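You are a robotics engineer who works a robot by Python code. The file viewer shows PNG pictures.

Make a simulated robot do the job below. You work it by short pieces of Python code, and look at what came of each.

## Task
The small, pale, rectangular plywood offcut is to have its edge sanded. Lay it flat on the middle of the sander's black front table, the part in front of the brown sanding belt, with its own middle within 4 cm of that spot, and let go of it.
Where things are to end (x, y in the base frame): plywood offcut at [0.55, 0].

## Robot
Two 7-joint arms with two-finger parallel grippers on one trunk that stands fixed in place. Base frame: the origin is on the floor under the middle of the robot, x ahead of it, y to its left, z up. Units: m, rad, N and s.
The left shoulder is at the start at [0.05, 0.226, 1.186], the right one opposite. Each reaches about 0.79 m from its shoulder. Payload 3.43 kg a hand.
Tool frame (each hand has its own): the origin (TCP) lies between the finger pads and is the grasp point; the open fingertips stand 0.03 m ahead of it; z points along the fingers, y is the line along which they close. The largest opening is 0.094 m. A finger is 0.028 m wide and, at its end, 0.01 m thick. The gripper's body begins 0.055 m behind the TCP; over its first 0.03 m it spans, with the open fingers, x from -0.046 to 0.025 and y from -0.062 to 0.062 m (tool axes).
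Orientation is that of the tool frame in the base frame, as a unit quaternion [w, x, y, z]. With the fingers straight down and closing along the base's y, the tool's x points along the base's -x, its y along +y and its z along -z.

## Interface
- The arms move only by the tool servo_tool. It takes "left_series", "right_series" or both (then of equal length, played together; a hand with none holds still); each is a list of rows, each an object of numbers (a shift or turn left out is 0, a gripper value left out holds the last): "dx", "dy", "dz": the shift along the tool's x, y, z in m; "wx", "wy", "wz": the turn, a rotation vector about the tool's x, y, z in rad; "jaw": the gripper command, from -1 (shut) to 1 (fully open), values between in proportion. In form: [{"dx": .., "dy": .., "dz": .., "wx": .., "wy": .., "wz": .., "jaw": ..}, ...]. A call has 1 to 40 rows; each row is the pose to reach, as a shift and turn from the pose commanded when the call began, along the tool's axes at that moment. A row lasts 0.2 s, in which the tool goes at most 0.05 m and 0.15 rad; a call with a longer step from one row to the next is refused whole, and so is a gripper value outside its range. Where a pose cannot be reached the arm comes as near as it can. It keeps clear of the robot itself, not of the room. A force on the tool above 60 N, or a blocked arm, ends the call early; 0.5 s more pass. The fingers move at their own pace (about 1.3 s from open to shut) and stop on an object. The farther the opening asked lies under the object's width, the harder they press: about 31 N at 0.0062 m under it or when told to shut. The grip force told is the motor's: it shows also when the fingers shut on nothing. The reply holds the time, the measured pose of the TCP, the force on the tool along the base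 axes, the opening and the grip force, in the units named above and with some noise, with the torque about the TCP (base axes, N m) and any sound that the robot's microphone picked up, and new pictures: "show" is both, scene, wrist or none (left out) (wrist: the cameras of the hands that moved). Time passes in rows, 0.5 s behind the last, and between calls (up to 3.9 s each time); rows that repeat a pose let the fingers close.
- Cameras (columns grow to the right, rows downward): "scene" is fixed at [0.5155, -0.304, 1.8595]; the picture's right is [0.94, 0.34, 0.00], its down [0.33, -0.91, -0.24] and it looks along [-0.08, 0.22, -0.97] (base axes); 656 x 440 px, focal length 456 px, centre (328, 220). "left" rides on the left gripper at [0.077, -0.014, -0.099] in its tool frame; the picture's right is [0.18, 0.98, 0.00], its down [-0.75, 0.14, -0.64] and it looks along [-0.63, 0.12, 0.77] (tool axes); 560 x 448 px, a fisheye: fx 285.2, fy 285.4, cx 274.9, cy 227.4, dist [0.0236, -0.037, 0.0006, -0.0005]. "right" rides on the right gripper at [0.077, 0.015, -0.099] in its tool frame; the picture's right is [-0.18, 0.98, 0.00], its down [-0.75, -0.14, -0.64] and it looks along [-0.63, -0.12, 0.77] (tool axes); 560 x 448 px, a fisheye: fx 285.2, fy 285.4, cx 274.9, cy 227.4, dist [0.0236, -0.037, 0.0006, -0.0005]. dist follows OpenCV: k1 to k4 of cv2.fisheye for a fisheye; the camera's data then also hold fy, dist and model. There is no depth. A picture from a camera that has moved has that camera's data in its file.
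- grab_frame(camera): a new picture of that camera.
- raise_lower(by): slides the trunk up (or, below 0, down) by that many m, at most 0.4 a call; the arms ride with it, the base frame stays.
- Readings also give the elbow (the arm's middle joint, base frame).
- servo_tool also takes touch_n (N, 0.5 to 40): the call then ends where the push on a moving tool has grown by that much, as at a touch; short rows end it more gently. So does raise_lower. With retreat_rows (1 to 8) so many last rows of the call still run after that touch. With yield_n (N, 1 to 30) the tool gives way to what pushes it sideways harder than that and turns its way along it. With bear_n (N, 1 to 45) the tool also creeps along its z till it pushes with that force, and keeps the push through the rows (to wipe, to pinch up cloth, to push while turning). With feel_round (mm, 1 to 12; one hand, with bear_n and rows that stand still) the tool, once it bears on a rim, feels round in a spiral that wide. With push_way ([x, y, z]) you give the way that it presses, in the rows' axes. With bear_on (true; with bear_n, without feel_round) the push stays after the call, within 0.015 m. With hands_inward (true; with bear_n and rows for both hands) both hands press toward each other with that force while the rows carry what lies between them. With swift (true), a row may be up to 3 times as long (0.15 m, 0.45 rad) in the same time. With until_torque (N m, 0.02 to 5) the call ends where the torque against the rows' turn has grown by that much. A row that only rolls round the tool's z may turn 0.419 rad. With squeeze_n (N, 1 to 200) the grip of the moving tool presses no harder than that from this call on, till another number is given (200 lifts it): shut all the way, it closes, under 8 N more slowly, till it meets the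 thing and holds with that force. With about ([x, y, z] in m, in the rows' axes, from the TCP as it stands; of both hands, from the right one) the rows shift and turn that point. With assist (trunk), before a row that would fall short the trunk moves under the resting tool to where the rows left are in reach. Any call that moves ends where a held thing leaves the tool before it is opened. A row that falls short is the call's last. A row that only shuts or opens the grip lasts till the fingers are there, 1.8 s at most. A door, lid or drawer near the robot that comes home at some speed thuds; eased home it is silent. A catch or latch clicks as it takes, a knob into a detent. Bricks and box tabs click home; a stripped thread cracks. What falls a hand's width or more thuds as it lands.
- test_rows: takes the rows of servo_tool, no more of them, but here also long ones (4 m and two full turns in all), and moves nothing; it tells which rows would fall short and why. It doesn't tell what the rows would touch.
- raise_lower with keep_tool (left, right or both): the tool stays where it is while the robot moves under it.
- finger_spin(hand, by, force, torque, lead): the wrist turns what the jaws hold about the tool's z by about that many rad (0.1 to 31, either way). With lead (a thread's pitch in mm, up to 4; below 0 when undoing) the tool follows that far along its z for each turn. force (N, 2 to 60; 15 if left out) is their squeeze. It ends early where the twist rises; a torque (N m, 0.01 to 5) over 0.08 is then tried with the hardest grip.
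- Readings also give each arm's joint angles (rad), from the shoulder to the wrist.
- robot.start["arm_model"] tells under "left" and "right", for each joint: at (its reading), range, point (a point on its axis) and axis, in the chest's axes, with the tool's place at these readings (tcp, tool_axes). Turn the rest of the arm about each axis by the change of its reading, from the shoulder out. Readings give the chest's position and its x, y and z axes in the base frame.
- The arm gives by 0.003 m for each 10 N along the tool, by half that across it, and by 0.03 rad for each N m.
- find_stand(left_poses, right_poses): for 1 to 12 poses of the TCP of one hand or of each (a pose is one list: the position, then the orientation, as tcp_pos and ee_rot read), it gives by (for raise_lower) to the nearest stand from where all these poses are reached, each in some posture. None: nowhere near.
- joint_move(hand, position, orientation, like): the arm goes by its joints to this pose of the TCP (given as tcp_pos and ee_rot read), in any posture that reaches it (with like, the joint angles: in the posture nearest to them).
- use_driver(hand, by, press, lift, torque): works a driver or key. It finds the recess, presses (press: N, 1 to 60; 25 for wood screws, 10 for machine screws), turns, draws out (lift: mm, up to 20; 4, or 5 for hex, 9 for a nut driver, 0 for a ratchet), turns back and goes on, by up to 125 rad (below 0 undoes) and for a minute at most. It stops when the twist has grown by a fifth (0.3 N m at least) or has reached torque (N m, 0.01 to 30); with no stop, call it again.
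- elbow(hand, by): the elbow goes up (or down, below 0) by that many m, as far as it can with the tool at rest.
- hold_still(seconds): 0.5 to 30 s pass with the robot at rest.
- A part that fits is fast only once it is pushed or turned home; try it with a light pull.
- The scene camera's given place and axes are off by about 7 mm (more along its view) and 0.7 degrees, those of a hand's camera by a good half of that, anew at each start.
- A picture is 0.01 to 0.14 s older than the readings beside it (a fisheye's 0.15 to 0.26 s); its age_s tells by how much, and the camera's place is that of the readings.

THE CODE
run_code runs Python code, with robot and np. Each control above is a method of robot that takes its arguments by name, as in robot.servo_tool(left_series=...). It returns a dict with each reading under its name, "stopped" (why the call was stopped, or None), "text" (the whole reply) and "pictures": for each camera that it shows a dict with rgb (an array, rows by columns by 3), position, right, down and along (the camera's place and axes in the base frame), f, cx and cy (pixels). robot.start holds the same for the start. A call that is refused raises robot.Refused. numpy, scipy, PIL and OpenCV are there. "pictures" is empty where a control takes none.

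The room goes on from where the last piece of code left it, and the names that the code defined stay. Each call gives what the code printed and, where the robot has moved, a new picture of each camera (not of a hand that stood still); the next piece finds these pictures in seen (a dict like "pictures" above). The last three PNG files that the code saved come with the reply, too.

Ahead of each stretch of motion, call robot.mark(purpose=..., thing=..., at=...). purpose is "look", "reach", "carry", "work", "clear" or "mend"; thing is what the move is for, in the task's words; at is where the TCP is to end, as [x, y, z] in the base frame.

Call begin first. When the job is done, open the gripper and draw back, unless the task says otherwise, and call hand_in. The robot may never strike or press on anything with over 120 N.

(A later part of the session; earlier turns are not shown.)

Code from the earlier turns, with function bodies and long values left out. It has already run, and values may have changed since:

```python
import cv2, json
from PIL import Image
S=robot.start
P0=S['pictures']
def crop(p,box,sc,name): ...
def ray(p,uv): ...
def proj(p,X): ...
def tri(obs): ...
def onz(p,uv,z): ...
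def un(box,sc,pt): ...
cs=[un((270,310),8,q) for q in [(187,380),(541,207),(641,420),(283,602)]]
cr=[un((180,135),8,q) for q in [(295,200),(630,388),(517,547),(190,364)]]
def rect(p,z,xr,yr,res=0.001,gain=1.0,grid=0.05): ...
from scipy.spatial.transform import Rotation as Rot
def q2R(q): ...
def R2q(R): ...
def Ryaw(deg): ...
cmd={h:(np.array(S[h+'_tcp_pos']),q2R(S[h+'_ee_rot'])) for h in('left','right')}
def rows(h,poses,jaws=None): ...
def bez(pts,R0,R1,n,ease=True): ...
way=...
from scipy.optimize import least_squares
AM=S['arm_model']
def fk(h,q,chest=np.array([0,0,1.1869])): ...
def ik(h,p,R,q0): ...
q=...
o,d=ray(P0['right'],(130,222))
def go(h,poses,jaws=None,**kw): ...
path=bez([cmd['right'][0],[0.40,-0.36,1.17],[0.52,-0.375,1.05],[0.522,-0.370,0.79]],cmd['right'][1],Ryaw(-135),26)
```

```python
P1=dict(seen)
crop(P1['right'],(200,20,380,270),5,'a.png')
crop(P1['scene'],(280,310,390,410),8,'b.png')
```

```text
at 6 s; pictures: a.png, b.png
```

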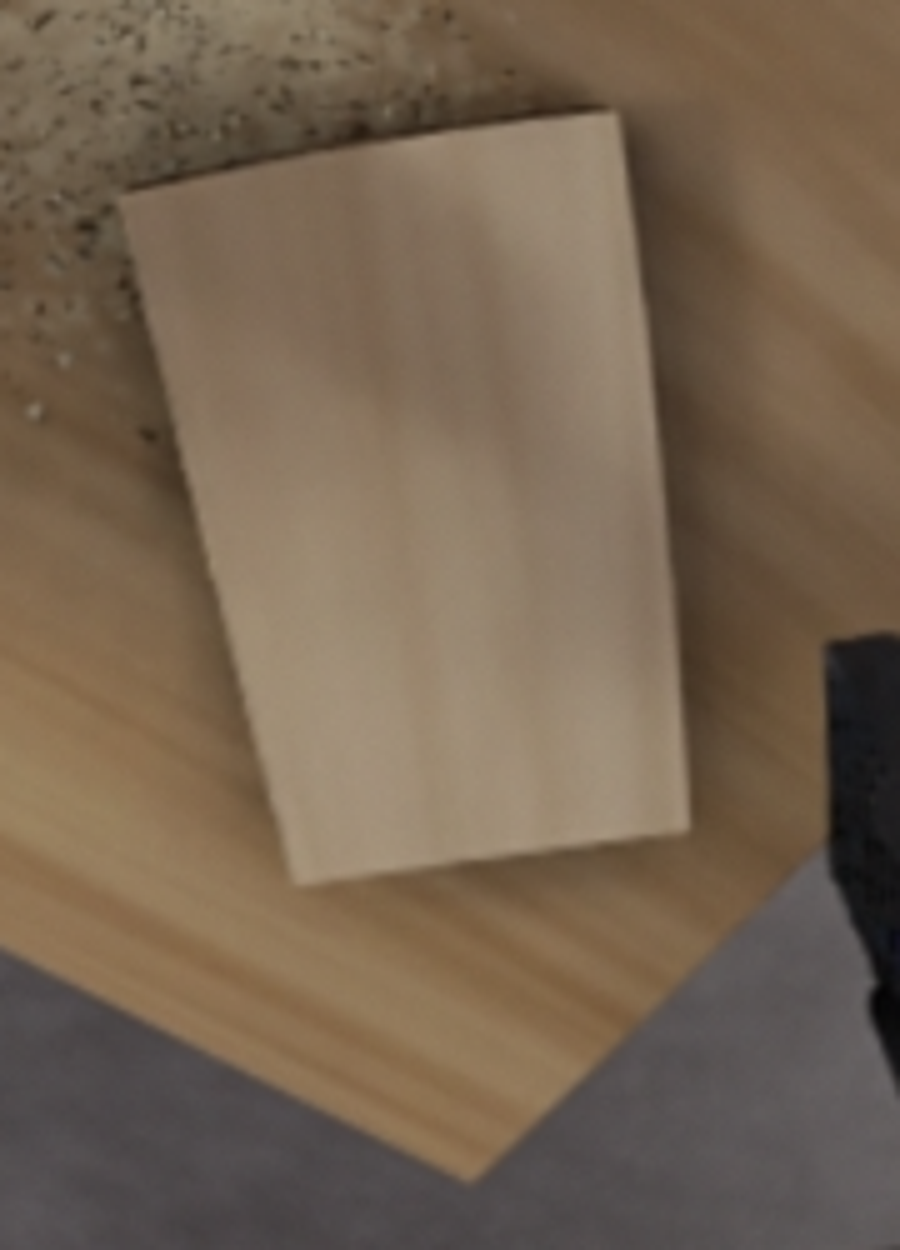

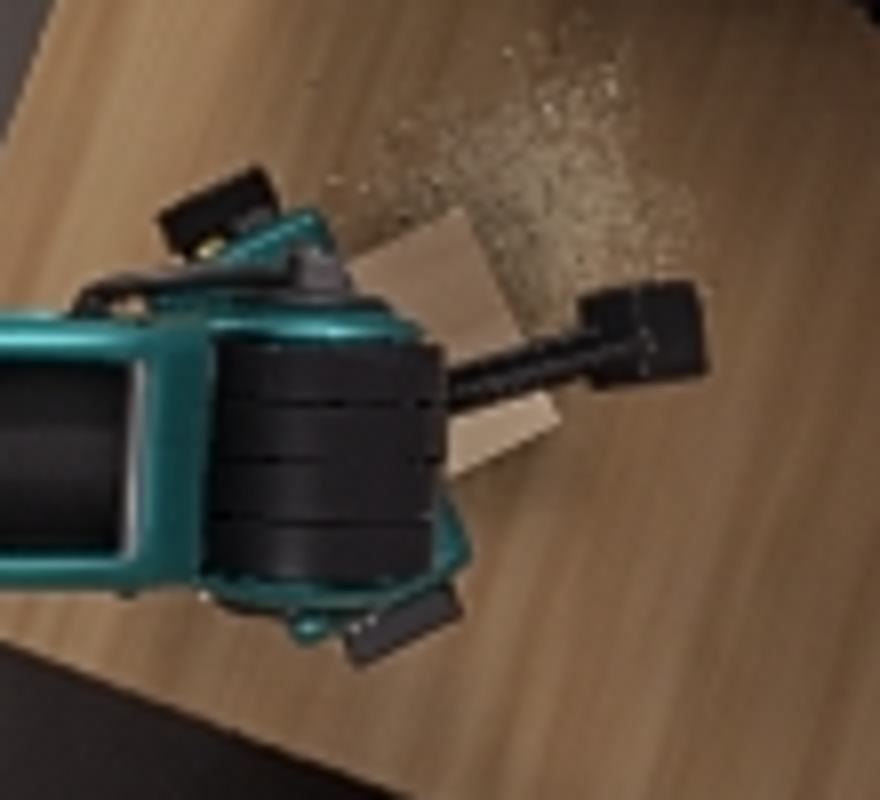

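```python
c1=[un((200,20),5,q) for q in [(293,887),(119,195),(619,110),(691,831)]]
def adj(p,x):
    B=np.stack([p['right'],p['down'],p['along']],1)
    B2=B@Rot.from_rotvec(x[3:6]).as_matrix()
    q=dict(p);q['position']=p['position']+B@x[:3];q['right'],q['down'],q['along']=B2.T;return q
def corners(x):
    cx,cy,cz,a,L,W=x;u=np.array([np.cos(a),np.sin(a),0]);v=np.array([-np.sin(a),np.cos(a),0]);c=np.array([cx,cy,cz])
    return np.array([c-u*L/2+v*W/2,c+u*L/2+v*W/2,c+u*L/2-v*W/2,c-u*L/2-v*W/2])
tab=[((249,638),(380,237)),((288,645),(388,298)),((317,657),(386,351)),((362,612),(483,411)),((352,641),(428,407)),((636,422),(928,772))]
def res(x):
    s=adj(P0['scene'],x[0:6]);r0=adj(P0['right'],x[6:12]);r1=adj(adj(P1['right'],x[6:12]),x[-6:]);l=adj(P0['left'],x[12:18])
    K=corners(x[18:24]);B=x[24:27];o=[]
    o+=[(proj(s,K)-cs).ravel(),(proj(r0,K)-cr).ravel(),(proj(r1,K)-c1).ravel()]
    o+=[(proj(l,K[[0,3]])-[un((60,20),4,(148,147)),un((60,20),4,(89,217))]).ravel()]
    o+=[(proj(s,B)-un((250,0),3,(33,1143))).ravel(),(proj(r0,B)-un((180,135),8,(0,65))).ravel(),(proj(r1,B)-un((200,20),5,(473,1186))).ravel(),(proj(l,B)-un((60,20),4,(68,73))).ravel()]
    o+=[(proj(r0,[K[0,0],K[0,1],B[2]])-un((180,135),8,(305,175))).ravel()]
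    for i,(a,b) in enumerate(tab):
        X=[x[28+2*i],x[29+2*i],x[27]]
        o+=[0.5*(proj(s,X)-un((250,0),3,a)).ravel(),0.5*(proj(l,X)-un((60,20),4,b)).ravel()]
    o=np.concatenate(o)/0.4
    return np.r_[o,x[0:3]/[0.005,0.005,0.008],x[3:6]/0.008,x[6:9]/0.003,x[9:12]/0.005,x[12:15]/0.003,x[15:18]/0.005,x[-6:-3]/0.0007,x[-3:]/0.002]
x0=np.r_[np.zeros(18),0.525,-0.371,0.69,np.pi/4,0.12,0.07,0.4,-0.47,0.675,1.0,[0.447,-0.09,0.47,-0.086,0.49,-0.087,0.509,-0.049,0.509,-0.069,0.639,0.14],np.zeros(6)]
f=least_squares(res,x0,x_scale=0.01);sd=np.sqrt(np.diag(np.linalg.inv(f.jac.T@f.jac)))
print(f.cost,f.x[:18].reshape(3,6));print('offcut',f.x[18:24],sd[18:24],np.degrees(f.x[21]));print('bench',f.x[24:27],sd[24:27]);print('table',f.x[27],sd[27],f.x[38:40])
BA=f.x.copy()
for z in (0.685,0.69,0.695,0.70):
    K=np.array([onz(P1['right'],c,z) for c in c1]);print(z,K.mean(0),np.array([np.linalg.norm(K[i]-K[(i+1)%4]) for i in range(4)]))
```

```text
14.396730650161652 [[ 0.0006  0.0018  0.0105 -0.0022  0.0055  0.0013]
 [-0.001   0.0002  0.0007  0.0018 -0.0017 -0.0034]
 [ 0.0005  0.0036  0.0004 -0.0064  0.0011 -0.0023]]
offcut [ 0.5301 -0.3733  0.6818  0.7802  0.1201  0.07  ] [0.0012 0.0011 0.0035 0.0045 0.0009 0.0006] 44.70157467282052
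bench [ 0.4066 -0.4728  0.6648] [0.0013 0.0013 0.0035]
table 0.9941341981044466 0.0036196293033466474 [0.6448 0.1389]
0.685 [ 0.5319 -0.3739  0.685 ] [0.1187 0.069  0.1189 0.0693]
0.69 [ 0.5333 -0.3727  0.69  ] [0.1158 0.0673 0.116  0.0676]
0.695 [ 0.5347 -0.3715  0.695 ] [0.1129 0.0656 0.1131 0.0659]
0.7 [ 0.536  -0.3703  0.7   ] [0.11   0.0639 0.1102 0.0642]
at 6 s; pictures: none, as the robot has not moved
```

```python
RG=Ryaw(-135.3)
robot.mark(purpose='reach',thing='plywood offcut',at=[0.531,-0.374,0.698])
path=bez([cmd['right'][0],[0.531,-0.374,0.76],[0.531,-0.374,0.719]],cmd['right'][1],RG,6)
r=go('right',path)
```

```text
clock: 7.1
left_tcp_pos: [0.4401, 0.0702, 1.2702]
left_ee_rot: [-0.001, -0.001, 1.0, 0.0]
left_contact_force: [-0.1, -0.2, -0.1]
left_ft_torque: [0.0, 0.0, 0.02]
left_width: 0.0941
left_finger_force: 0.1
left_joint angles: [2.058, 0.304, -1.368, 1.285, -1.185, 2.012, -2.023]
left_elbow: [0.3092, 0.2967, 1.3265]
right_tcp_pos: [0.5307, -0.373, 0.7188]
right_ee_rot: [-0.002, 0.924, 0.383, -0.004]
right_contact_force: [0.5, -0.4, 0.0]
right_ft_torque: [0.0, 0.0, -0.01]
right_width: 0.094
right_finger_force: 0.1
right_joint angles: [1.07, 0.609, -1.627, 0.71, -1.585, 1.044, -0.668]
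right_elbow: [0.2799, -0.3834, 1.0613]
right joints allow a turn about the tool's z of: [3.665, -2.269]
trunk travel left (down, up): [-0.214, 0.053]
chest position: [-0.0001, 0.0009, 1.1856]
chest axes: [[1.0, 0.0, -0.0001], [0.0, 1.0, 0.0], [0.0001, 0.0, 1.0]]
at 7 s; pictures: scene, right
```

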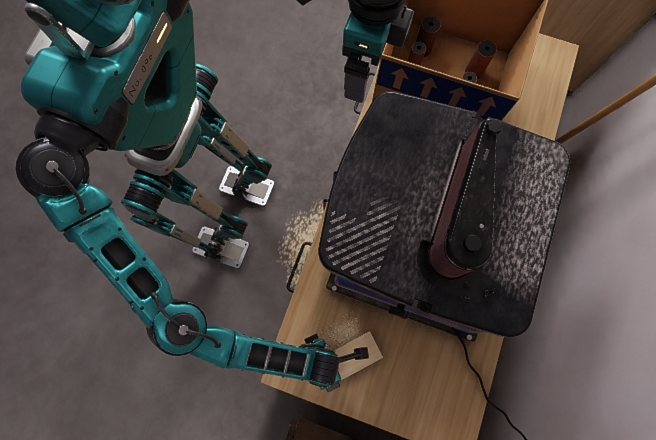

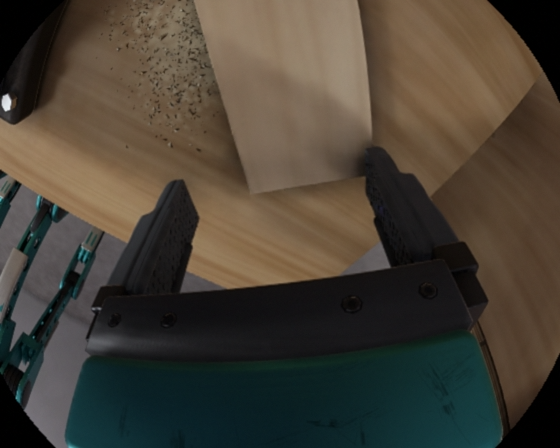

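```python
P2=dict(seen)
g=robot.grab_frame(camera='right')['pictures']['right'];gs=robot.grab_frame(camera='scene')['pictures']['scene']
print(np.abs(g['rgb'].astype(float)-P2['right']['rgb']).mean())
crop(g,(160,0,420,230),5,'a.png')
crop(gs,(280,300,410,410),8,'b.png')
Image.fromarray(np.hstack([rect(p,0.682,(0.42,0.72),(-0.5,-0.2),res=0.0005) for p in (adj(P1['right'],BA[6:12]),adj(g,BA[6:12]),adj(gs,BA[:6]))])).save('c.png')
```

```text
2.0280173788265308
at 7 s; pictures: a.png, b.png, c.png
```

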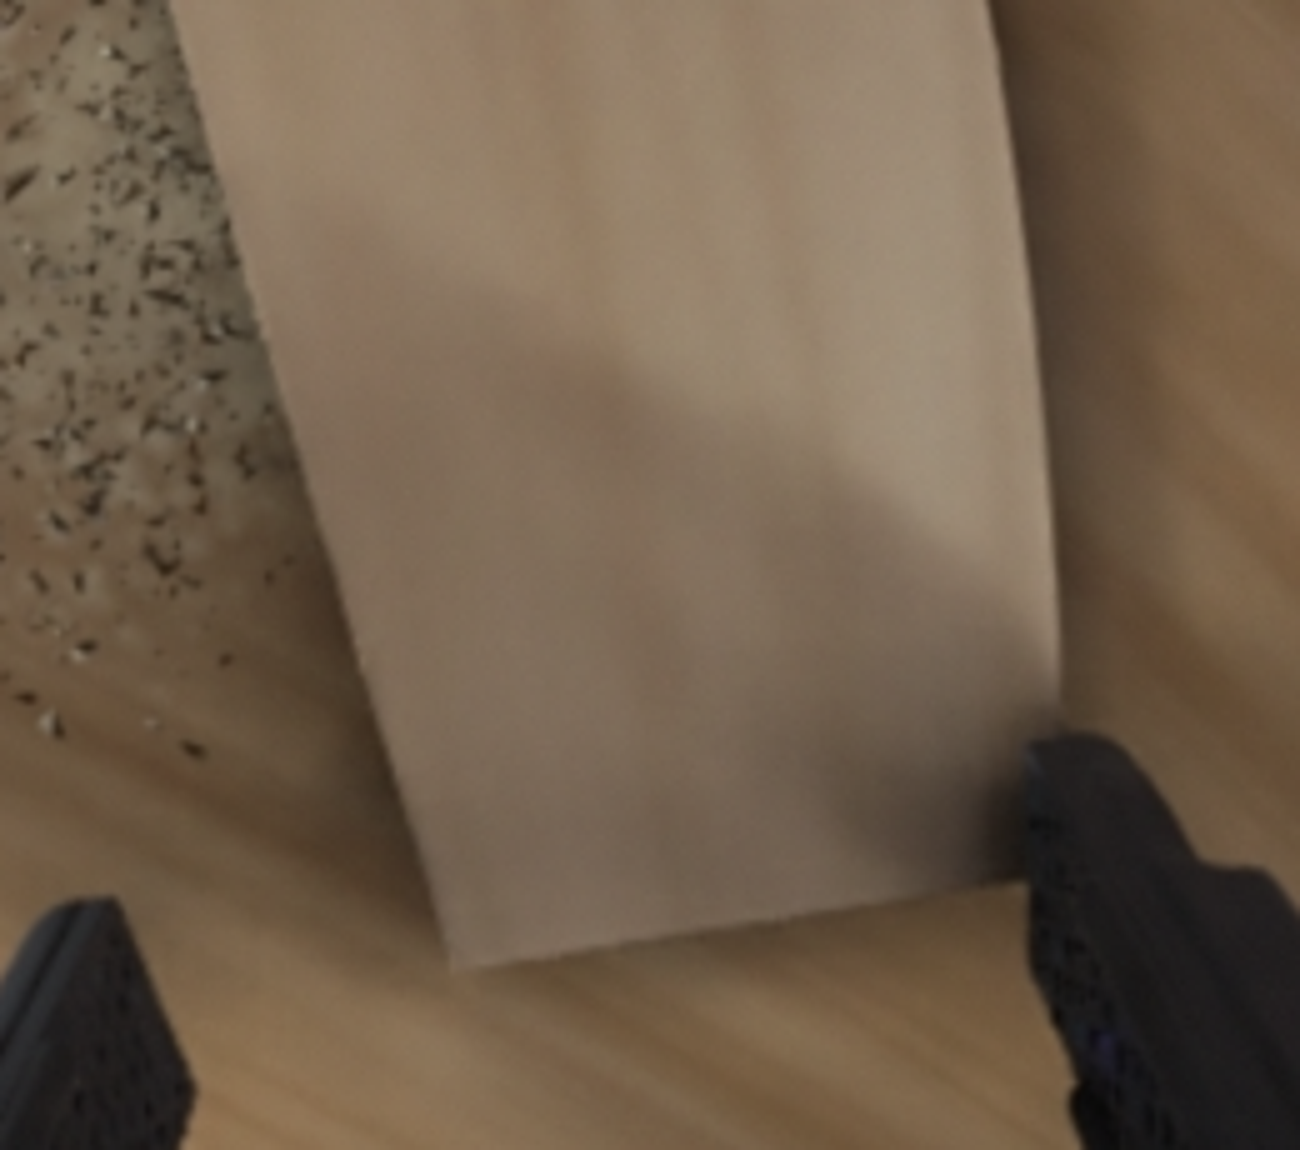

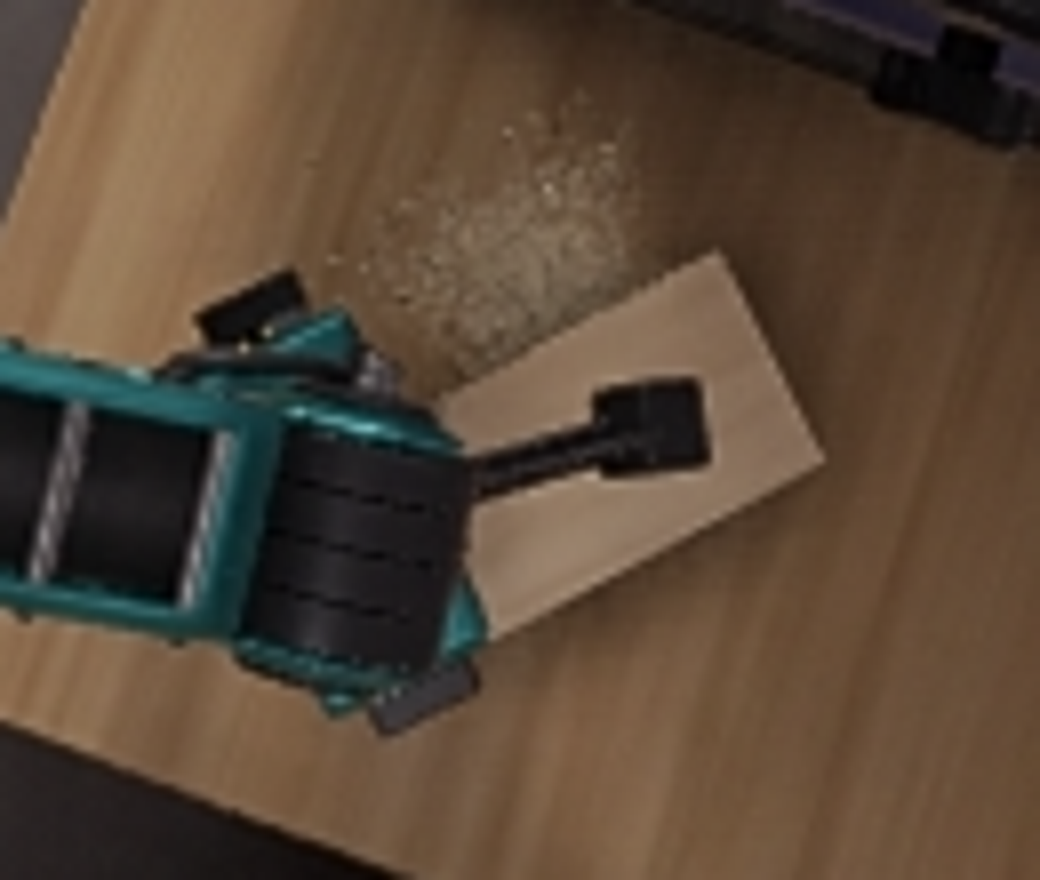

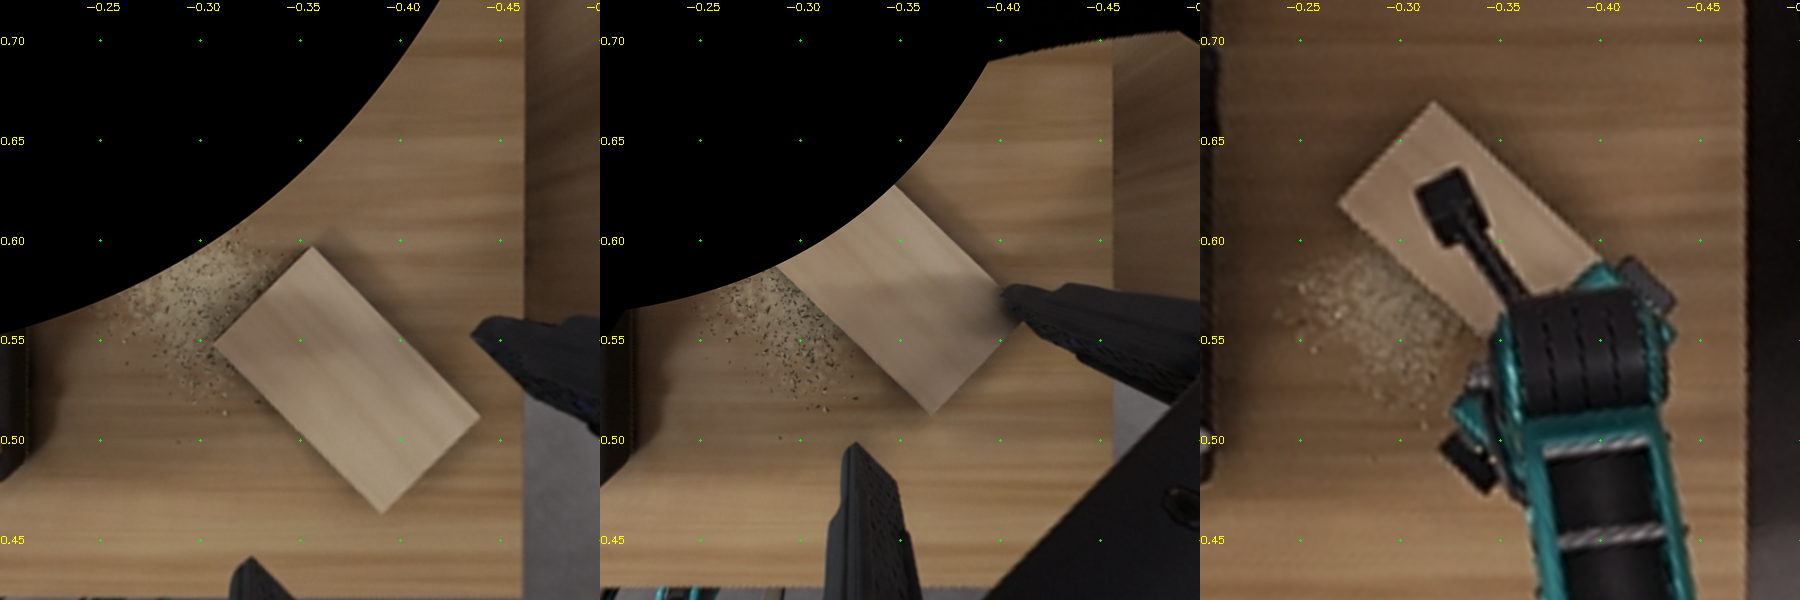

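```python
print(P2['right']['age_s'],P2['scene']['age_s'],g['age_s'],gs['age_s'])
robot.mark(purpose='mend',thing='plywood offcut',at=list(map(float,cmd['right'][0])))
r=robot.hold_still(seconds=0.6);print(r['text'])
g=robot.grab_frame(camera='right')['pictures']['right'];gs=robot.grab_frame(camera='scene')['pictures']['scene']
crop(g,(160,0,420,230),5,'a.png')
crop(gs,(280,300,410,410),8,'b.png')
Image.fromarray(np.hstack([rect(p,0.682,(0.45,0.75),(-0.5,-0.2),res=0.0005) for p in (adj(g,BA[6:12]),adj(gs,BA[:6]))])).save('c.png')
```

```text
0.246 0.071 0.246 0.071
clock: 8.1
left_tcp_pos: [0.44, 0.0702, 1.2702]
left_ee_rot: [-0.001, -0.001, 1.0, 0.0]
left_contact_force: [-0.2, -0.2, 0.0]
left_mean force: [-0.06, 0.28, -0.04]
left_ft_torque: [-0.02, 0.04, 0.0]
left_width: 0.0941
left_finger_force: 0.0
left_joint angles: [2.058, 0.304, -1.368, 1.285, -1.185, 2.012, -2.023]
left_elbow: [0.3092, 0.2967, 1.3265]
right_tcp_pos: [0.5307, -0.3735, 0.7192]
right_ee_rot: [-0.001, 0.924, 0.382, -0.003]
right_contact_force: [-0.3, -0.3, -0.4]
right_mean force: [-0.05, 0.45, 0.31]
right_ft_torque: [-0.01, 0.02, 0.02]
right_width: 0.094
right_finger_force: 0.0
right_joint angles: [1.07, 0.611, -1.627, 0.714, -1.587, 1.042, -0.665]
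right_elbow: [0.2799, -0.3834, 1.0613]
trunk travel left (down, up): [-0.214, 0.053]
chest position: [-0.0002, 0.0009, 1.1856]
chest axes: [[1.0, 0.0, 0.0], [0.0, 1.0, 0.0], [0.0, 0.0, 1.0]]
at 8 s; pictures: scene, a.png, b.png, c.png
```

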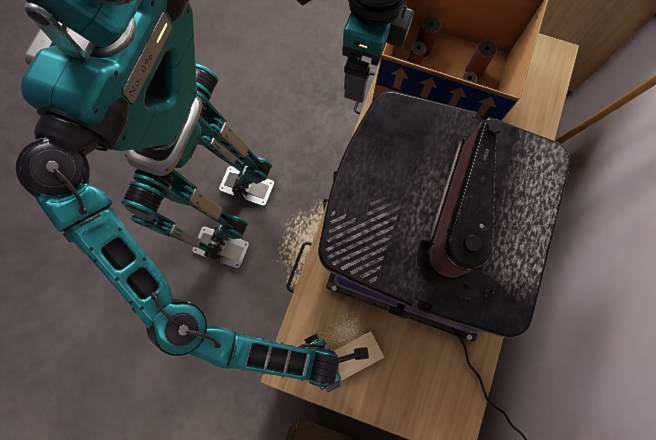

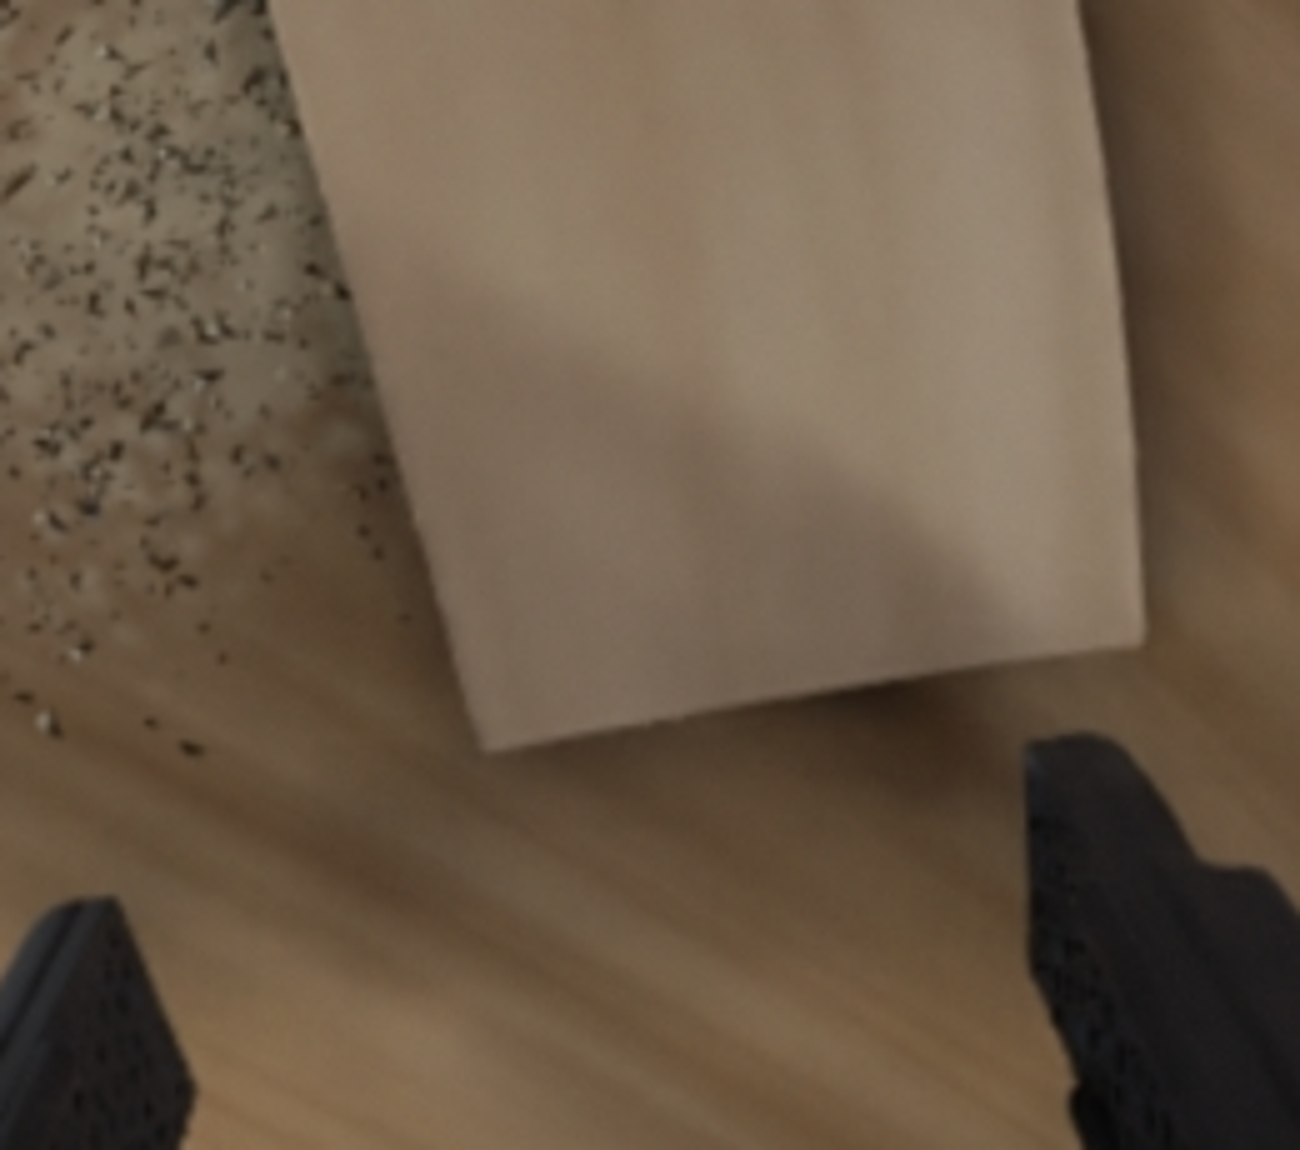

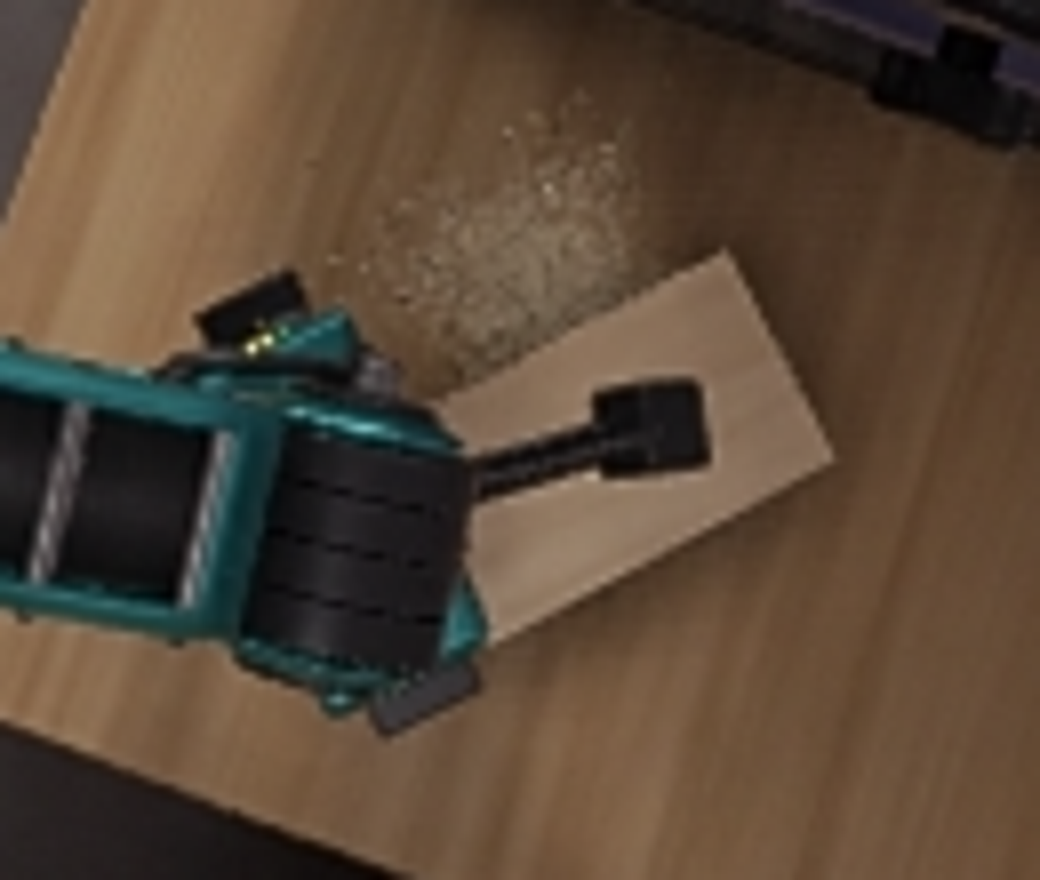

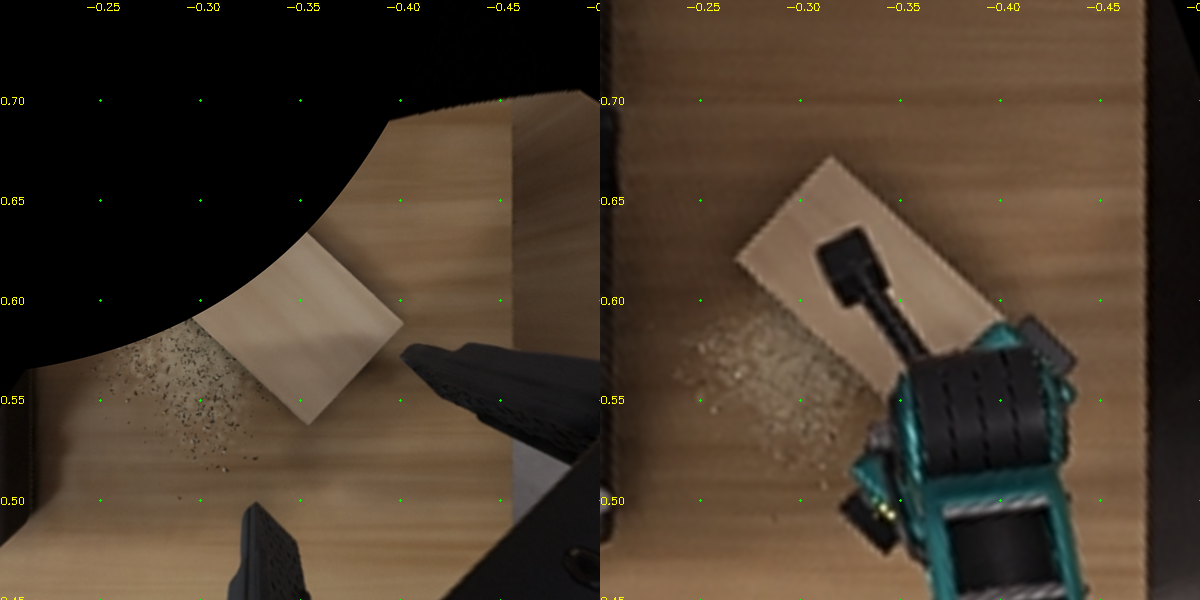

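```python
ga=adj(g,BA[6:12]);sa=adj(gs,BA[:6])
for z in (0.679,0.682,0.685):
    a=onz(ga,un((160,0),5,(484,753)),z);b=onz(ga,un((160,0),5,(1147,644)),z)
    a2=onz(ga,un((160,0),5,(270,2)),z);b2=onz(ga,un((160,0),5,(1079,2)),z)
    u=(a2-a)+(b2-b);u/=np.linalg.norm(u)
    print(z,np.linalg.norm(a-b),(a+b)/2+0.06*u,np.degrees(np.arctan2(u[1],u[0])),np.degrees(np.arctan2(*(a-b)[1::-1]))-90)
print(onz(sa,un((280,300),8,(725,247)),0.682),onz(sa,un((280,300),8,(834,459)),0.682))
# sawdust grains on the bench, seen from two heights
for p,q in [((35,411),(44,719)),((64,358),(77,652)),((149,435),(191,747))]:
    print(tri([(adj(P1['right'],BA[6:12]),un((200,20),5,p)),(ga,un((160,0),5,q))]))
RG=Ryaw(-133.6);G=np.array([0.605,-0.335,0.698])
print(robot.find_stand(right_poses=[list(G)+R2q(RG)])['text'])
print(robot.test_rows(right_series=rows('right',[(G+[0,0,0.021],RG),(G,RG)]))['text'])
q0=np.array(r['right_joint angles'])
for dz in (0.1,0.12,0.14,0.16,0.18):
    q,e=ik('right',G+[0,0,dz],RG,q0);print(dz,q.round(2),round(e,4),fk('right',q)[2][3]-[0,0,dz])
```

```text
0.679 0.07197653339721766 [ 0.6034 -0.3352  0.679 ] 46.94659888989337 46.813652617554425
0.682 0.07042528396478064 [ 0.6041 -0.3341  0.682 ] 46.94659888989337 46.81365261755445
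0.685 0.06887403453234368 [ 0.6048 -0.333   0.685 ] 46.94659888989338 46.813652617554425
[ 0.6202 -0.2667  0.682 ] [ 0.672  -0.3151  0.682 ]
(array([ 0.5113, -0.3113,  0.6748]), [0.0005, 0.0005])
(array([ 0.5214, -0.3113,  0.676 ]), [0.0003, 0.0003])
(array([ 0.5171, -0.3281,  0.6747]), [0.0009, 0.0009])
by: None
right hand would fall short: row 1, 2 (row 1: joint 4 at its end (1 is at the shoulder); short by 0.043 m and 0.017 rad; the last pose is in reach with the trunk moved by -0.1 m; with assist the robot looks for a place from which the rows are in reach)
0.1 [ 1.23  0.27 -1.58  0.18 -1.53  1.23 -0.91] 0.0006 [ 0.3305 -0.288   0.9864]
0.12 [ 1.26  0.39 -1.6   0.41 -1.55  1.25 -0.78] 0.0001 [ 0.3251 -0.3224  0.9794]
0.14 [ 1.3   0.45 -1.6   0.53 -1.56  1.28 -0.73] 0.0 [ 0.3222 -0.3388  0.9709]
0.16 [ 1.34  0.49 -1.61  0.61 -1.57  1.32 -0.69] 0.0 [ 0.3201 -0.3501  0.9617]
0.18 [ 1.37  0.52 -1.61  0.67 -1.57  1.35 -0.66] 0.0 [ 0.3183 -0.3586  0.952 ]
at 8 s; pictures: scene
```

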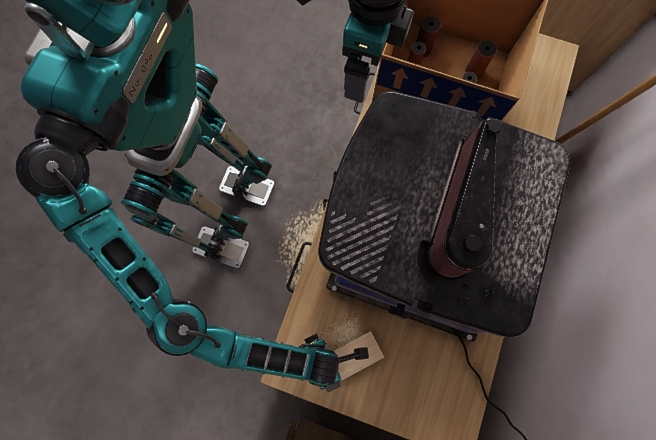

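```python
RG=Ryaw(-133.1);G=np.array([0.6035,-0.3345,0.698])
robot.mark(purpose='mend',thing='plywood offcut',at=list(map(float,G+[0,0,0.021])))
r=robot.raise_lower(by=-0.14,keep_tool='right');print(r['text'])
if not r['stopped']:
    cmd['right']=(np.array(r['right_tcp_pos']),q2R(r['right_ee_rot']))
    p0=cmd['right'][0];p1=G+[0,0,0.021]
    path=bez([p0,(p0+p1)/2+[0,0,0.012],p1],cmd['right'][1],RG,6)
    t=robot.test_rows(right_series=rows('right',path+[(G,RG)]))['text'];print(t)
    if 'every row' in t:
        robot.mark(purpose='reach',thing='plywood offcut',at=list(map(float,G)))
        r=go('right',path)
```

```text
clock: 10.7
left_tcp_pos: [0.4403, 0.0698, 1.131]
left_ee_rot: [-0.001, -0.001, 1.0, 0.0]
left_contact_force: [0.1, 0.0, 0.1]
left_ft_torque: [0.03, 0.03, 0.03]
left_width: 0.0941
left_finger_force: 0.1
left_joint angles: [2.054, 0.305, -1.368, 1.29, -1.187, 2.011, -2.021]
left_elbow: [0.3092, 0.2949, 1.1892]
right_tcp_pos: [0.5287, -0.373, 0.7185]
right_ee_rot: [0.001, 0.926, 0.379, -0.002]
right_contact_force: [-0.5, 0.1, 0.5]
right_ft_torque: [-0.03, -0.01, 0.02]
right_width: 0.094
right_finger_force: 0.0
right_joint angles: [1.328, 0.86, -1.635, 1.168, -1.621, 1.283, -0.457]
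right_elbow: [0.2567, -0.4422, 0.9954]
trunk travel left (down, up): [-0.074, 0.193]
chest position: [-0.0003, 0.0006, 1.048]
chest axes: [[1.0, 0.0, 0.0001], [0.0, 1.0, 0.0], [-0.0001, 0.0, 1.0]]
every row is in reach
clock: 12.3
left_tcp_pos: [0.4405, 0.0701, 1.1307]
left_ee_rot: [-0.001, -0.001, 1.0, 0.0]
left_contact_force: [0.9, 0.3, 0.1]
left_ft_torque: [0.01, 0.03, -0.02]
left_width: 0.0941
left_finger_force: 0.1
left_joint angles: [2.054, 0.305, -1.368, 1.292, -1.187, 2.009, -2.021]
left_elbow: [0.3097, 0.2968, 1.1878]
right_tcp_pos: [0.6032, -0.3349, 0.7199]
right_ee_rot: [-0.004, 0.916, 0.401, -0.001]
right_contact_force: [0.5, 0.6, 0.8]
right_ft_torque: [-0.03, -0.01, 0.01]
right_width: 0.094
right_finger_force: 0.0
right_joint angles: [1.333, 0.489, -1.593, 0.607, -1.573, 1.326, -0.705]
right_elbow: [0.319, -0.3517, 0.9833]
right joints allow a turn about the tool's z of: [3.665, -2.269]
trunk travel left (down, up): [-0.074, 0.193]
chest position: [-0.0002, 0.0006, 1.048]
chest axes: [[1.0, 0.0, 0.0], [0.0, 1.0, 0.0], [0.0, 0.0, 1.0]]
at 12 s; pictures: scene, right, left
```

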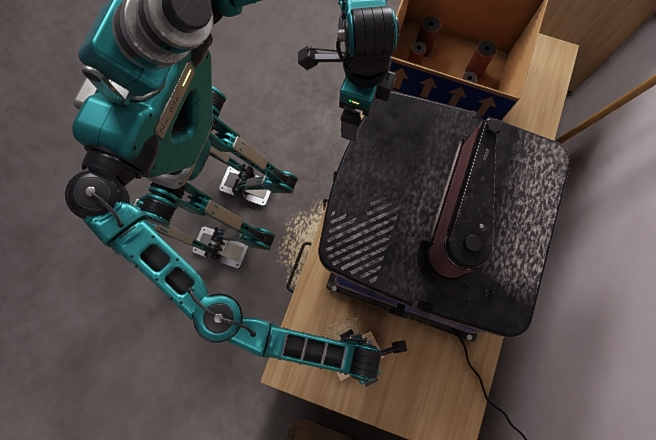

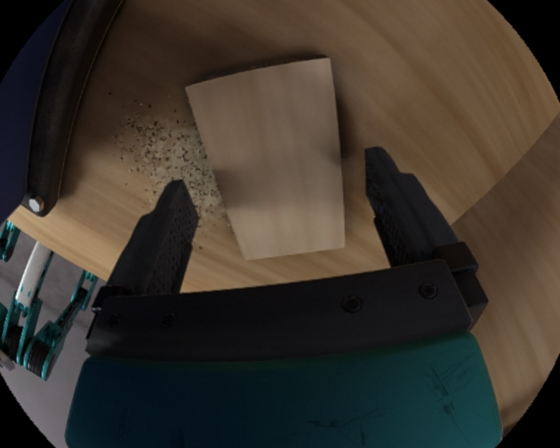

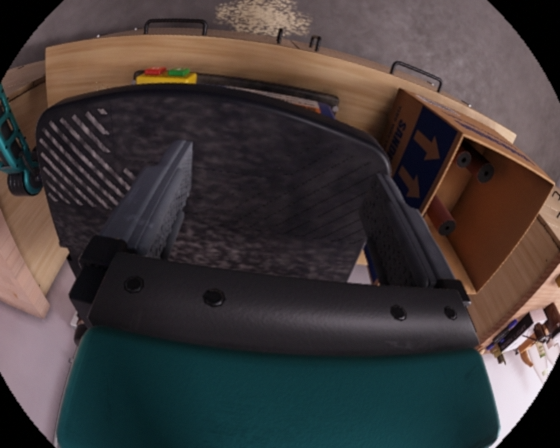

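```python
P3=dict(seen);p3=adj(P3['right'],BA[6:12])
gr=cv2.cvtColor(P3['right']['rgb'].astype(np.uint8),cv2.COLOR_RGB2GRAY)
c3=cv2.cornerSubPix(gr,np.array([[245,259],[185,87],[329,57],[345,247]],np.float32).reshape(-1,1,2),(4,4),(-1,-1),(3,30,0.01)).reshape(-1,2);print(c3)
print(tri([(ga,un((160,0),5,(484,753))),(p3,c3[0])]),tri([(ga,un((160,0),5,(1147,644))),(p3,c3[3])]))
for z in (0.679,0.682,0.685):
    K=np.array([onz(p3,c,z) for c in c3]);u=K[1]+K[2]-K[0]-K[3];print(z,K.mean(0),np.array([np.linalg.norm(K[i]-K[(i+1)%4]) for i in range(4)]),np.degrees(np.arctan2(u[1],u[0])))
Rm=q2R(r['right_ee_rot']);pm=np.array(r['right_tcp_pos'])
print(proj(p3,[pm+Rm@np.array([0.014,s*0.047,0.03]) for s in(-1,1)]))
```

```text
[[244.9308 259.6049]
 [184.3719  87.0266]
 [328.645   57.3435]
 [344.4355 246.704 ]]
(array([ 0.5366, -0.3546,  0.6795]), [0.0003, 0.0003]) (array([ 0.5884, -0.4028,  0.6795]), [0.0006, 0.0006])
0.679 [ 0.6031 -0.3339  0.679 ] [0.1215 0.0707 0.1218 0.0701] 47.646480897404224
0.682 [ 0.6045 -0.3329  0.682 ] [0.1189 0.0692 0.1191 0.0686] 47.64648089740422
0.685 [ 0.6059 -0.3319  0.685 ] [0.1163 0.0677 0.1165 0.0671] 47.646480897404196
[[187.7604 181.318 ]
 [366.1146 152.4383]]
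at 12 s; pictures: none, as the robot has not moved
```

```python
RG=Ryaw(-132.6);G=np.array([0.6037,-0.3337,0.6965])
robot.mark(purpose='reach',thing='plywood offcut',at=list(map(float,G)))
r=go('right',bez([cmd['right'][0],G],cmd['right'][1],RG,5,ease=False),touch_n=5)
if not r['stopped']:
    r=go('right',[cmd['right']],[-1])
```

```text
clock: 13.8
left_tcp_pos: [0.4405, 0.07, 1.1307]
left_ee_rot: [-0.001, -0.001, 1.0, 0.0]
left_contact_force: [0.3, -0.1, -0.1]
left_ft_torque: [-0.03, 0.02, -0.01]
left_width: 0.0941
left_finger_force: 0.0
left_joint angles: [2.053, 0.305, -1.368, 1.292, -1.187, 2.009, -2.021]
left_elbow: [0.3097, 0.2968, 1.1878]
right_tcp_pos: [0.6052, -0.3342, 0.6966]
right_ee_rot: [-0.001, 0.915, 0.403, 0.0]
right_contact_force: [-1.2, 0.1, 0.1]
right_ft_torque: [0.02, -0.02, -0.03]
right_width: 0.094
right_finger_force: 0.0
right_joint angles: [1.295, 0.443, -1.593, 0.524, -1.573, 1.285, -0.747]
right_elbow: [0.3225, -0.3374, 0.9708]
right joints allow a turn about the tool's z of: [3.665, -2.269]
trunk travel left (down, up): [-0.074, 0.193]
chest position: [-0.0002, 0.0006, 1.048]
chest axes: [[1.0, 0.0, 0.0], [0.0, 1.0, 0.0], [0.0, 0.0, 1.0]]
clock: 15.0
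left_tcp_pos: [0.4405, 0.0701, 1.1306]
left_ee_rot: [-0.001, -0.001, 1.0, 0.0]
left_contact_force: [0.3, 0.3, -0.3]
left_mean force: [-0.03, 0.09, 0.0]
left_ft_torque: [0.04, 0.0, -0.03]
left_width: 0.0941
left_finger_force: 0.1
left_joint angles: [2.053, 0.305, -1.368, 1.292, -1.187, 2.009, -2.021]
left_elbow: [0.3097, 0.2968, 1.1878]
right_tcp_pos: [0.6052, -0.3333, 0.6975]
right_ee_rot: [-0.001, 0.915, 0.403, 0.0]
right_contact_force: [0.0, -0.3, -0.2]
right_mean force: [0.01, -0.13, 0.26]
right_ft_torque: [-0.02, 0.01, 0.01]
right_width: 0.0691
right_finger_force: 30.7
right_joint angles: [1.295, 0.445, -1.593, 0.529, -1.574, 1.285, -0.744]
right_elbow: [0.3225, -0.3374, 0.9708]
right joints allow a turn about the tool's z of: [3.665, -2.269]
trunk travel left (down, up): [-0.074, 0.193]
chest position: [-0.0002, 0.0006, 1.048]
chest axes: [[1.0, 0.0, 0.0], [0.0, 1.0, 0.0], [0.0, 0.0, 1.0]]
at 15 s; pictures: scene, right
```

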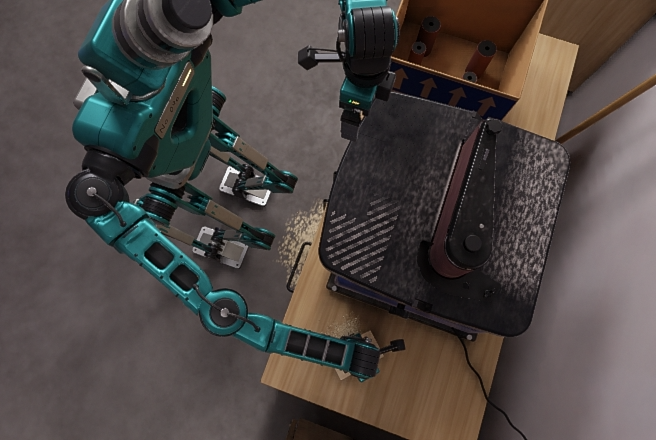

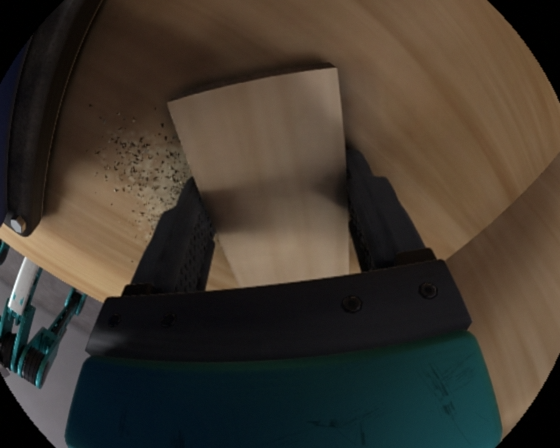

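```python
P4=dict(seen)
robot.mark(purpose='carry',thing='plywood offcut',at=[0.548,0.0,1.028])
r=robot.raise_lower(by=0.17);print(r['text'])
cmd['right']=(np.array(r['right_tcp_pos']),q2R(r['right_ee_rot']))
RP=Ryaw(-90)
p0=cmd['right'][0]
path=bez([p0,[0.57,-0.345,1.0],[0.545,-0.37,1.13],[0.54,-0.25,1.10],[0.54,-0.05,1.095],[0.547,0.0,1.085],[0.547,0.0,1.05]],cmd['right'][1],RP,22)
print(robot.test_rows(right_series=rows('right',path+[([0.547,0,1.02],RP)]))['text'])
for p,R in path:
    K=np.array([p+R@np.array([a*0.06,b*0.05,0.035]) for a in(-1,1) for b in(-1,1)])
    print(p,'xmax,ymax,zmin',K[:,0].max().round(3),K[:,1].max().round(3),K[:,2].min().round(3),'cam',p+R@np.array([0.077,0.015,-0.099]))
# sander table height again from the two left-hand views
l0=adj(P0['left'],BA[12:18]);l1=adj(P3['left'],BA[12:18])
for z in np.arange(0.985,1.008,0.002):
    a,b=[cv2.cvtColor(rect(p,z,(0.46,0.55),(-0.18,-0.08),grid=0),cv2.COLOR_RGB2GRAY).ravel() for p in(l0,l1)]
    print(round(z,3),np.corrcoef(a,b)[0,1].round(3))
```

```text
clock: 17.7
left_tcp_pos: [0.4405, 0.0697, 1.2983]
left_ee_rot: [-0.001, -0.001, 1.0, 0.0]
left_contact_force: [-0.7, -1.0, 0.6]
left_ft_torque: [-0.02, -0.02, 0.01]
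left_width: 0.0941
left_finger_force: 0.2
left_joint angles: [2.056, 0.307, -1.372, 1.292, -1.183, 2.009, -2.023]
left_elbow: [0.3128, 0.2986, 1.3592]
right_tcp_pos: [0.6055, -0.3343, 0.8651]
right_ee_rot: [-0.001, 0.915, 0.403, 0.0]
right_contact_force: [0.5, -0.1, -1.0]
right_ft_torque: [0.02, -0.03, 0.03]
right_width: 0.0691
right_finger_force: 30.5
right_joint angles: [1.299, 0.45, -1.606, 0.541, -1.566, 1.283, -0.737]
right_elbow: [0.3254, -0.3422, 1.1374]
trunk travel left (down, up): [-0.244, 0.023]
chest position: [-0.0004, -0.0011, 1.2165]
chest axes: [[1.0, 0.0, -0.0001], [0.0, 1.0, 0.0001], [0.0001, -0.0001, 1.0]]
every row is in reach
[ 0.6048 -0.3345  0.8677] xmax,ymax,zmin 0.682 -0.256 0.833 cam [ 0.6678 -0.2878  0.9668]
[ 0.6028 -0.3352  0.8756] xmax,ymax,zmin 0.68 -0.257 0.84 cam [ 0.6652 -0.2877  0.9746]
[ 0.5994 -0.3363  0.8885] xmax,ymax,zmin 0.676 -0.258 0.853 cam [ 0.661  -0.2877  0.9876]
[ 0.595  -0.3378  0.9063] xmax,ymax,zmin 0.672 -0.26 0.871 cam [ 0.6552 -0.2876  1.0053]
[ 0.5894 -0.3393  0.9285] xmax,ymax,zmin 0.666 -0.261 0.893 cam [ 0.6481 -0.2873  1.0276]
[ 0.5829 -0.3403  0.9548] xmax,ymax,zmin 0.658 -0.262 0.92 cam [ 0.6396 -0.2861  1.0539]
[ 0.5756 -0.339   0.9846] xmax,ymax,zmin 0.65 -0.261 0.949 cam [ 0.6299 -0.2825  1.0836]
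[ 0.5676 -0.3326  1.0166] xmax,ymax,zmin 0.641 -0.256 0.981 cam [ 0.6192 -0.2736  1.1156]
[ 0.5596 -0.3163  1.0473] xmax,ymax,zmin 0.631 -0.24 1.012 cam [ 0.6082 -0.2548  1.1464]
[ 0.5529 -0.288   1.0706] xmax,ymax,zmin 0.623 -0.213 1.035 cam [ 0.5983 -0.2241  1.1696]
[ 0.5485 -0.2526  1.084 ] xmax,ymax,zmin 0.617 -0.179 1.049 cam [ 0.5904 -0.1864  1.183 ]
[ 0.5458 -0.2151  1.0905] xmax,ymax,zmin 0.612 -0.142 1.055 cam [ 0.5842 -0.1467  1.1896]
[ 0.5443 -0.1777  1.0929] xmax,ymax,zmin 0.608 -0.107 1.058 cam [ 0.5791 -0.1074  1.1919]
[ 0.5436 -0.1418  1.0926] xmax,ymax,zmin 0.605 -0.072 1.058 cam [ 0.5748 -0.0699  1.1916]
[ 0.5435 -0.1082  1.0905] xmax,ymax,zmin 0.603 -0.041 1.056 cam [ 0.5713 -0.0349  1.1896]
[ 0.5437 -0.0777  1.0872] xmax,ymax,zmin 0.601 -0.012 1.052 cam [ 0.5685 -0.0033  1.1862]
[ 0.5443 -0.051   1.0828] xmax,ymax,zmin 0.6 0.013 1.048 cam [0.5662 0.0243 1.1818]
[ 0.5451 -0.0288  1.0771] xmax,ymax,zmin 0.599 0.034 1.042 cam [0.5646 0.0472 1.1761]
[ 0.546  -0.012   1.0697] xmax,ymax,zmin 0.598 0.05 1.035 cam [0.5636 0.0644 1.1687]
[ 0.5467 -0.0025  1.0605] xmax,ymax,zmin 0.598 0.058 1.025 cam [0.5629 0.0742 1.1595]
[ 0.547  -0.0001  1.0527] xmax,ymax,zmin 0.597 0.06 1.018 cam [0.5623 0.0768 1.1517]
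[0.547 0.    1.05 ] xmax,ymax,zmin 0.597 0.06 1.015 cam [0.562 0.077 1.149]
0.985 -0.164
0.987 0.031
0.989 0.246
0.991 0.469
0.993 0.678
0.995 0.849
0.997 0.952
0.999 0.964
1.001 0.874
1.003 0.691
1.005 0.439
1.007 0.158
at 18 s; pictures: scene, right, left
```

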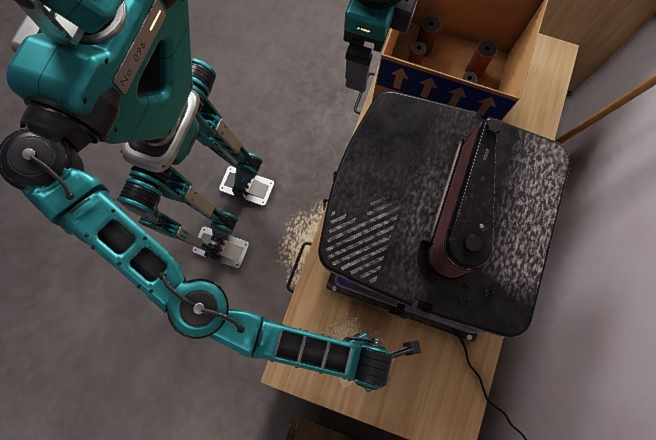

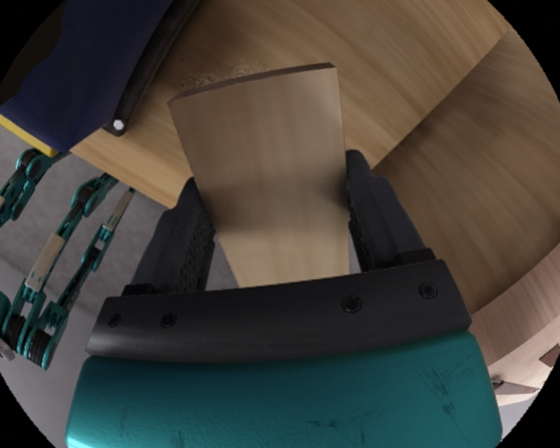

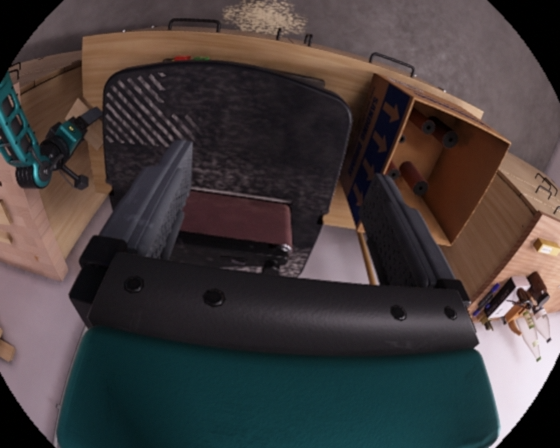

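```python
path=bez([p0,[0.57,-0.35,1.0],[0.545,-0.38,1.14],[0.54,-0.25,1.10],[0.54,-0.05,1.095],[0.549,0.0,1.085],[0.549,0.0,1.05]],cmd['right'][1],RP,22)
robot.mark(purpose='carry',thing='plywood offcut',at=[0.549,0.0,1.033])
r=go('right',path)
```

```text
clock: 22.5
left_tcp_pos: [0.4414, 0.0702, 1.2999]
left_ee_rot: [-0.001, -0.001, 1.0, 0.0]
left_contact_force: [-0.2, 0.7, 0.3]
left_ft_torque: [0.0, -0.01, 0.0]
left_width: 0.0941
left_finger_force: 0.0
left_joint angles: [2.056, 0.307, -1.372, 1.292, -1.185, 2.009, -2.021]
left_elbow: [0.3128, 0.2986, 1.3592]
right_tcp_pos: [0.5475, 0.0005, 1.0517]
right_ee_rot: [0.0, 0.707, 0.707, 0.004]
right_contact_force: [0.0, -0.6, -1.5]
right_ft_torque: [0.01, -0.01, 0.03]
right_width: 0.0691
right_finger_force: 30.7
right_joint angles: [1.616, 0.059, -1.56, 0.99, -1.541, 1.599, -0.641]
right_elbow: [0.3558, -0.2224, 1.2337]
right joints allow a turn about the tool's z of: [3.665, -2.269]
trunk travel left (down, up): [-0.244, 0.023]
chest position: [-0.0004, -0.001, 1.2169]
chest axes: [[1.0, 0.0, -0.0001], [0.0, 1.0, 0.0], [0.0001, 0.0, 1.0]]
at 23 s; pictures: scene, right
```

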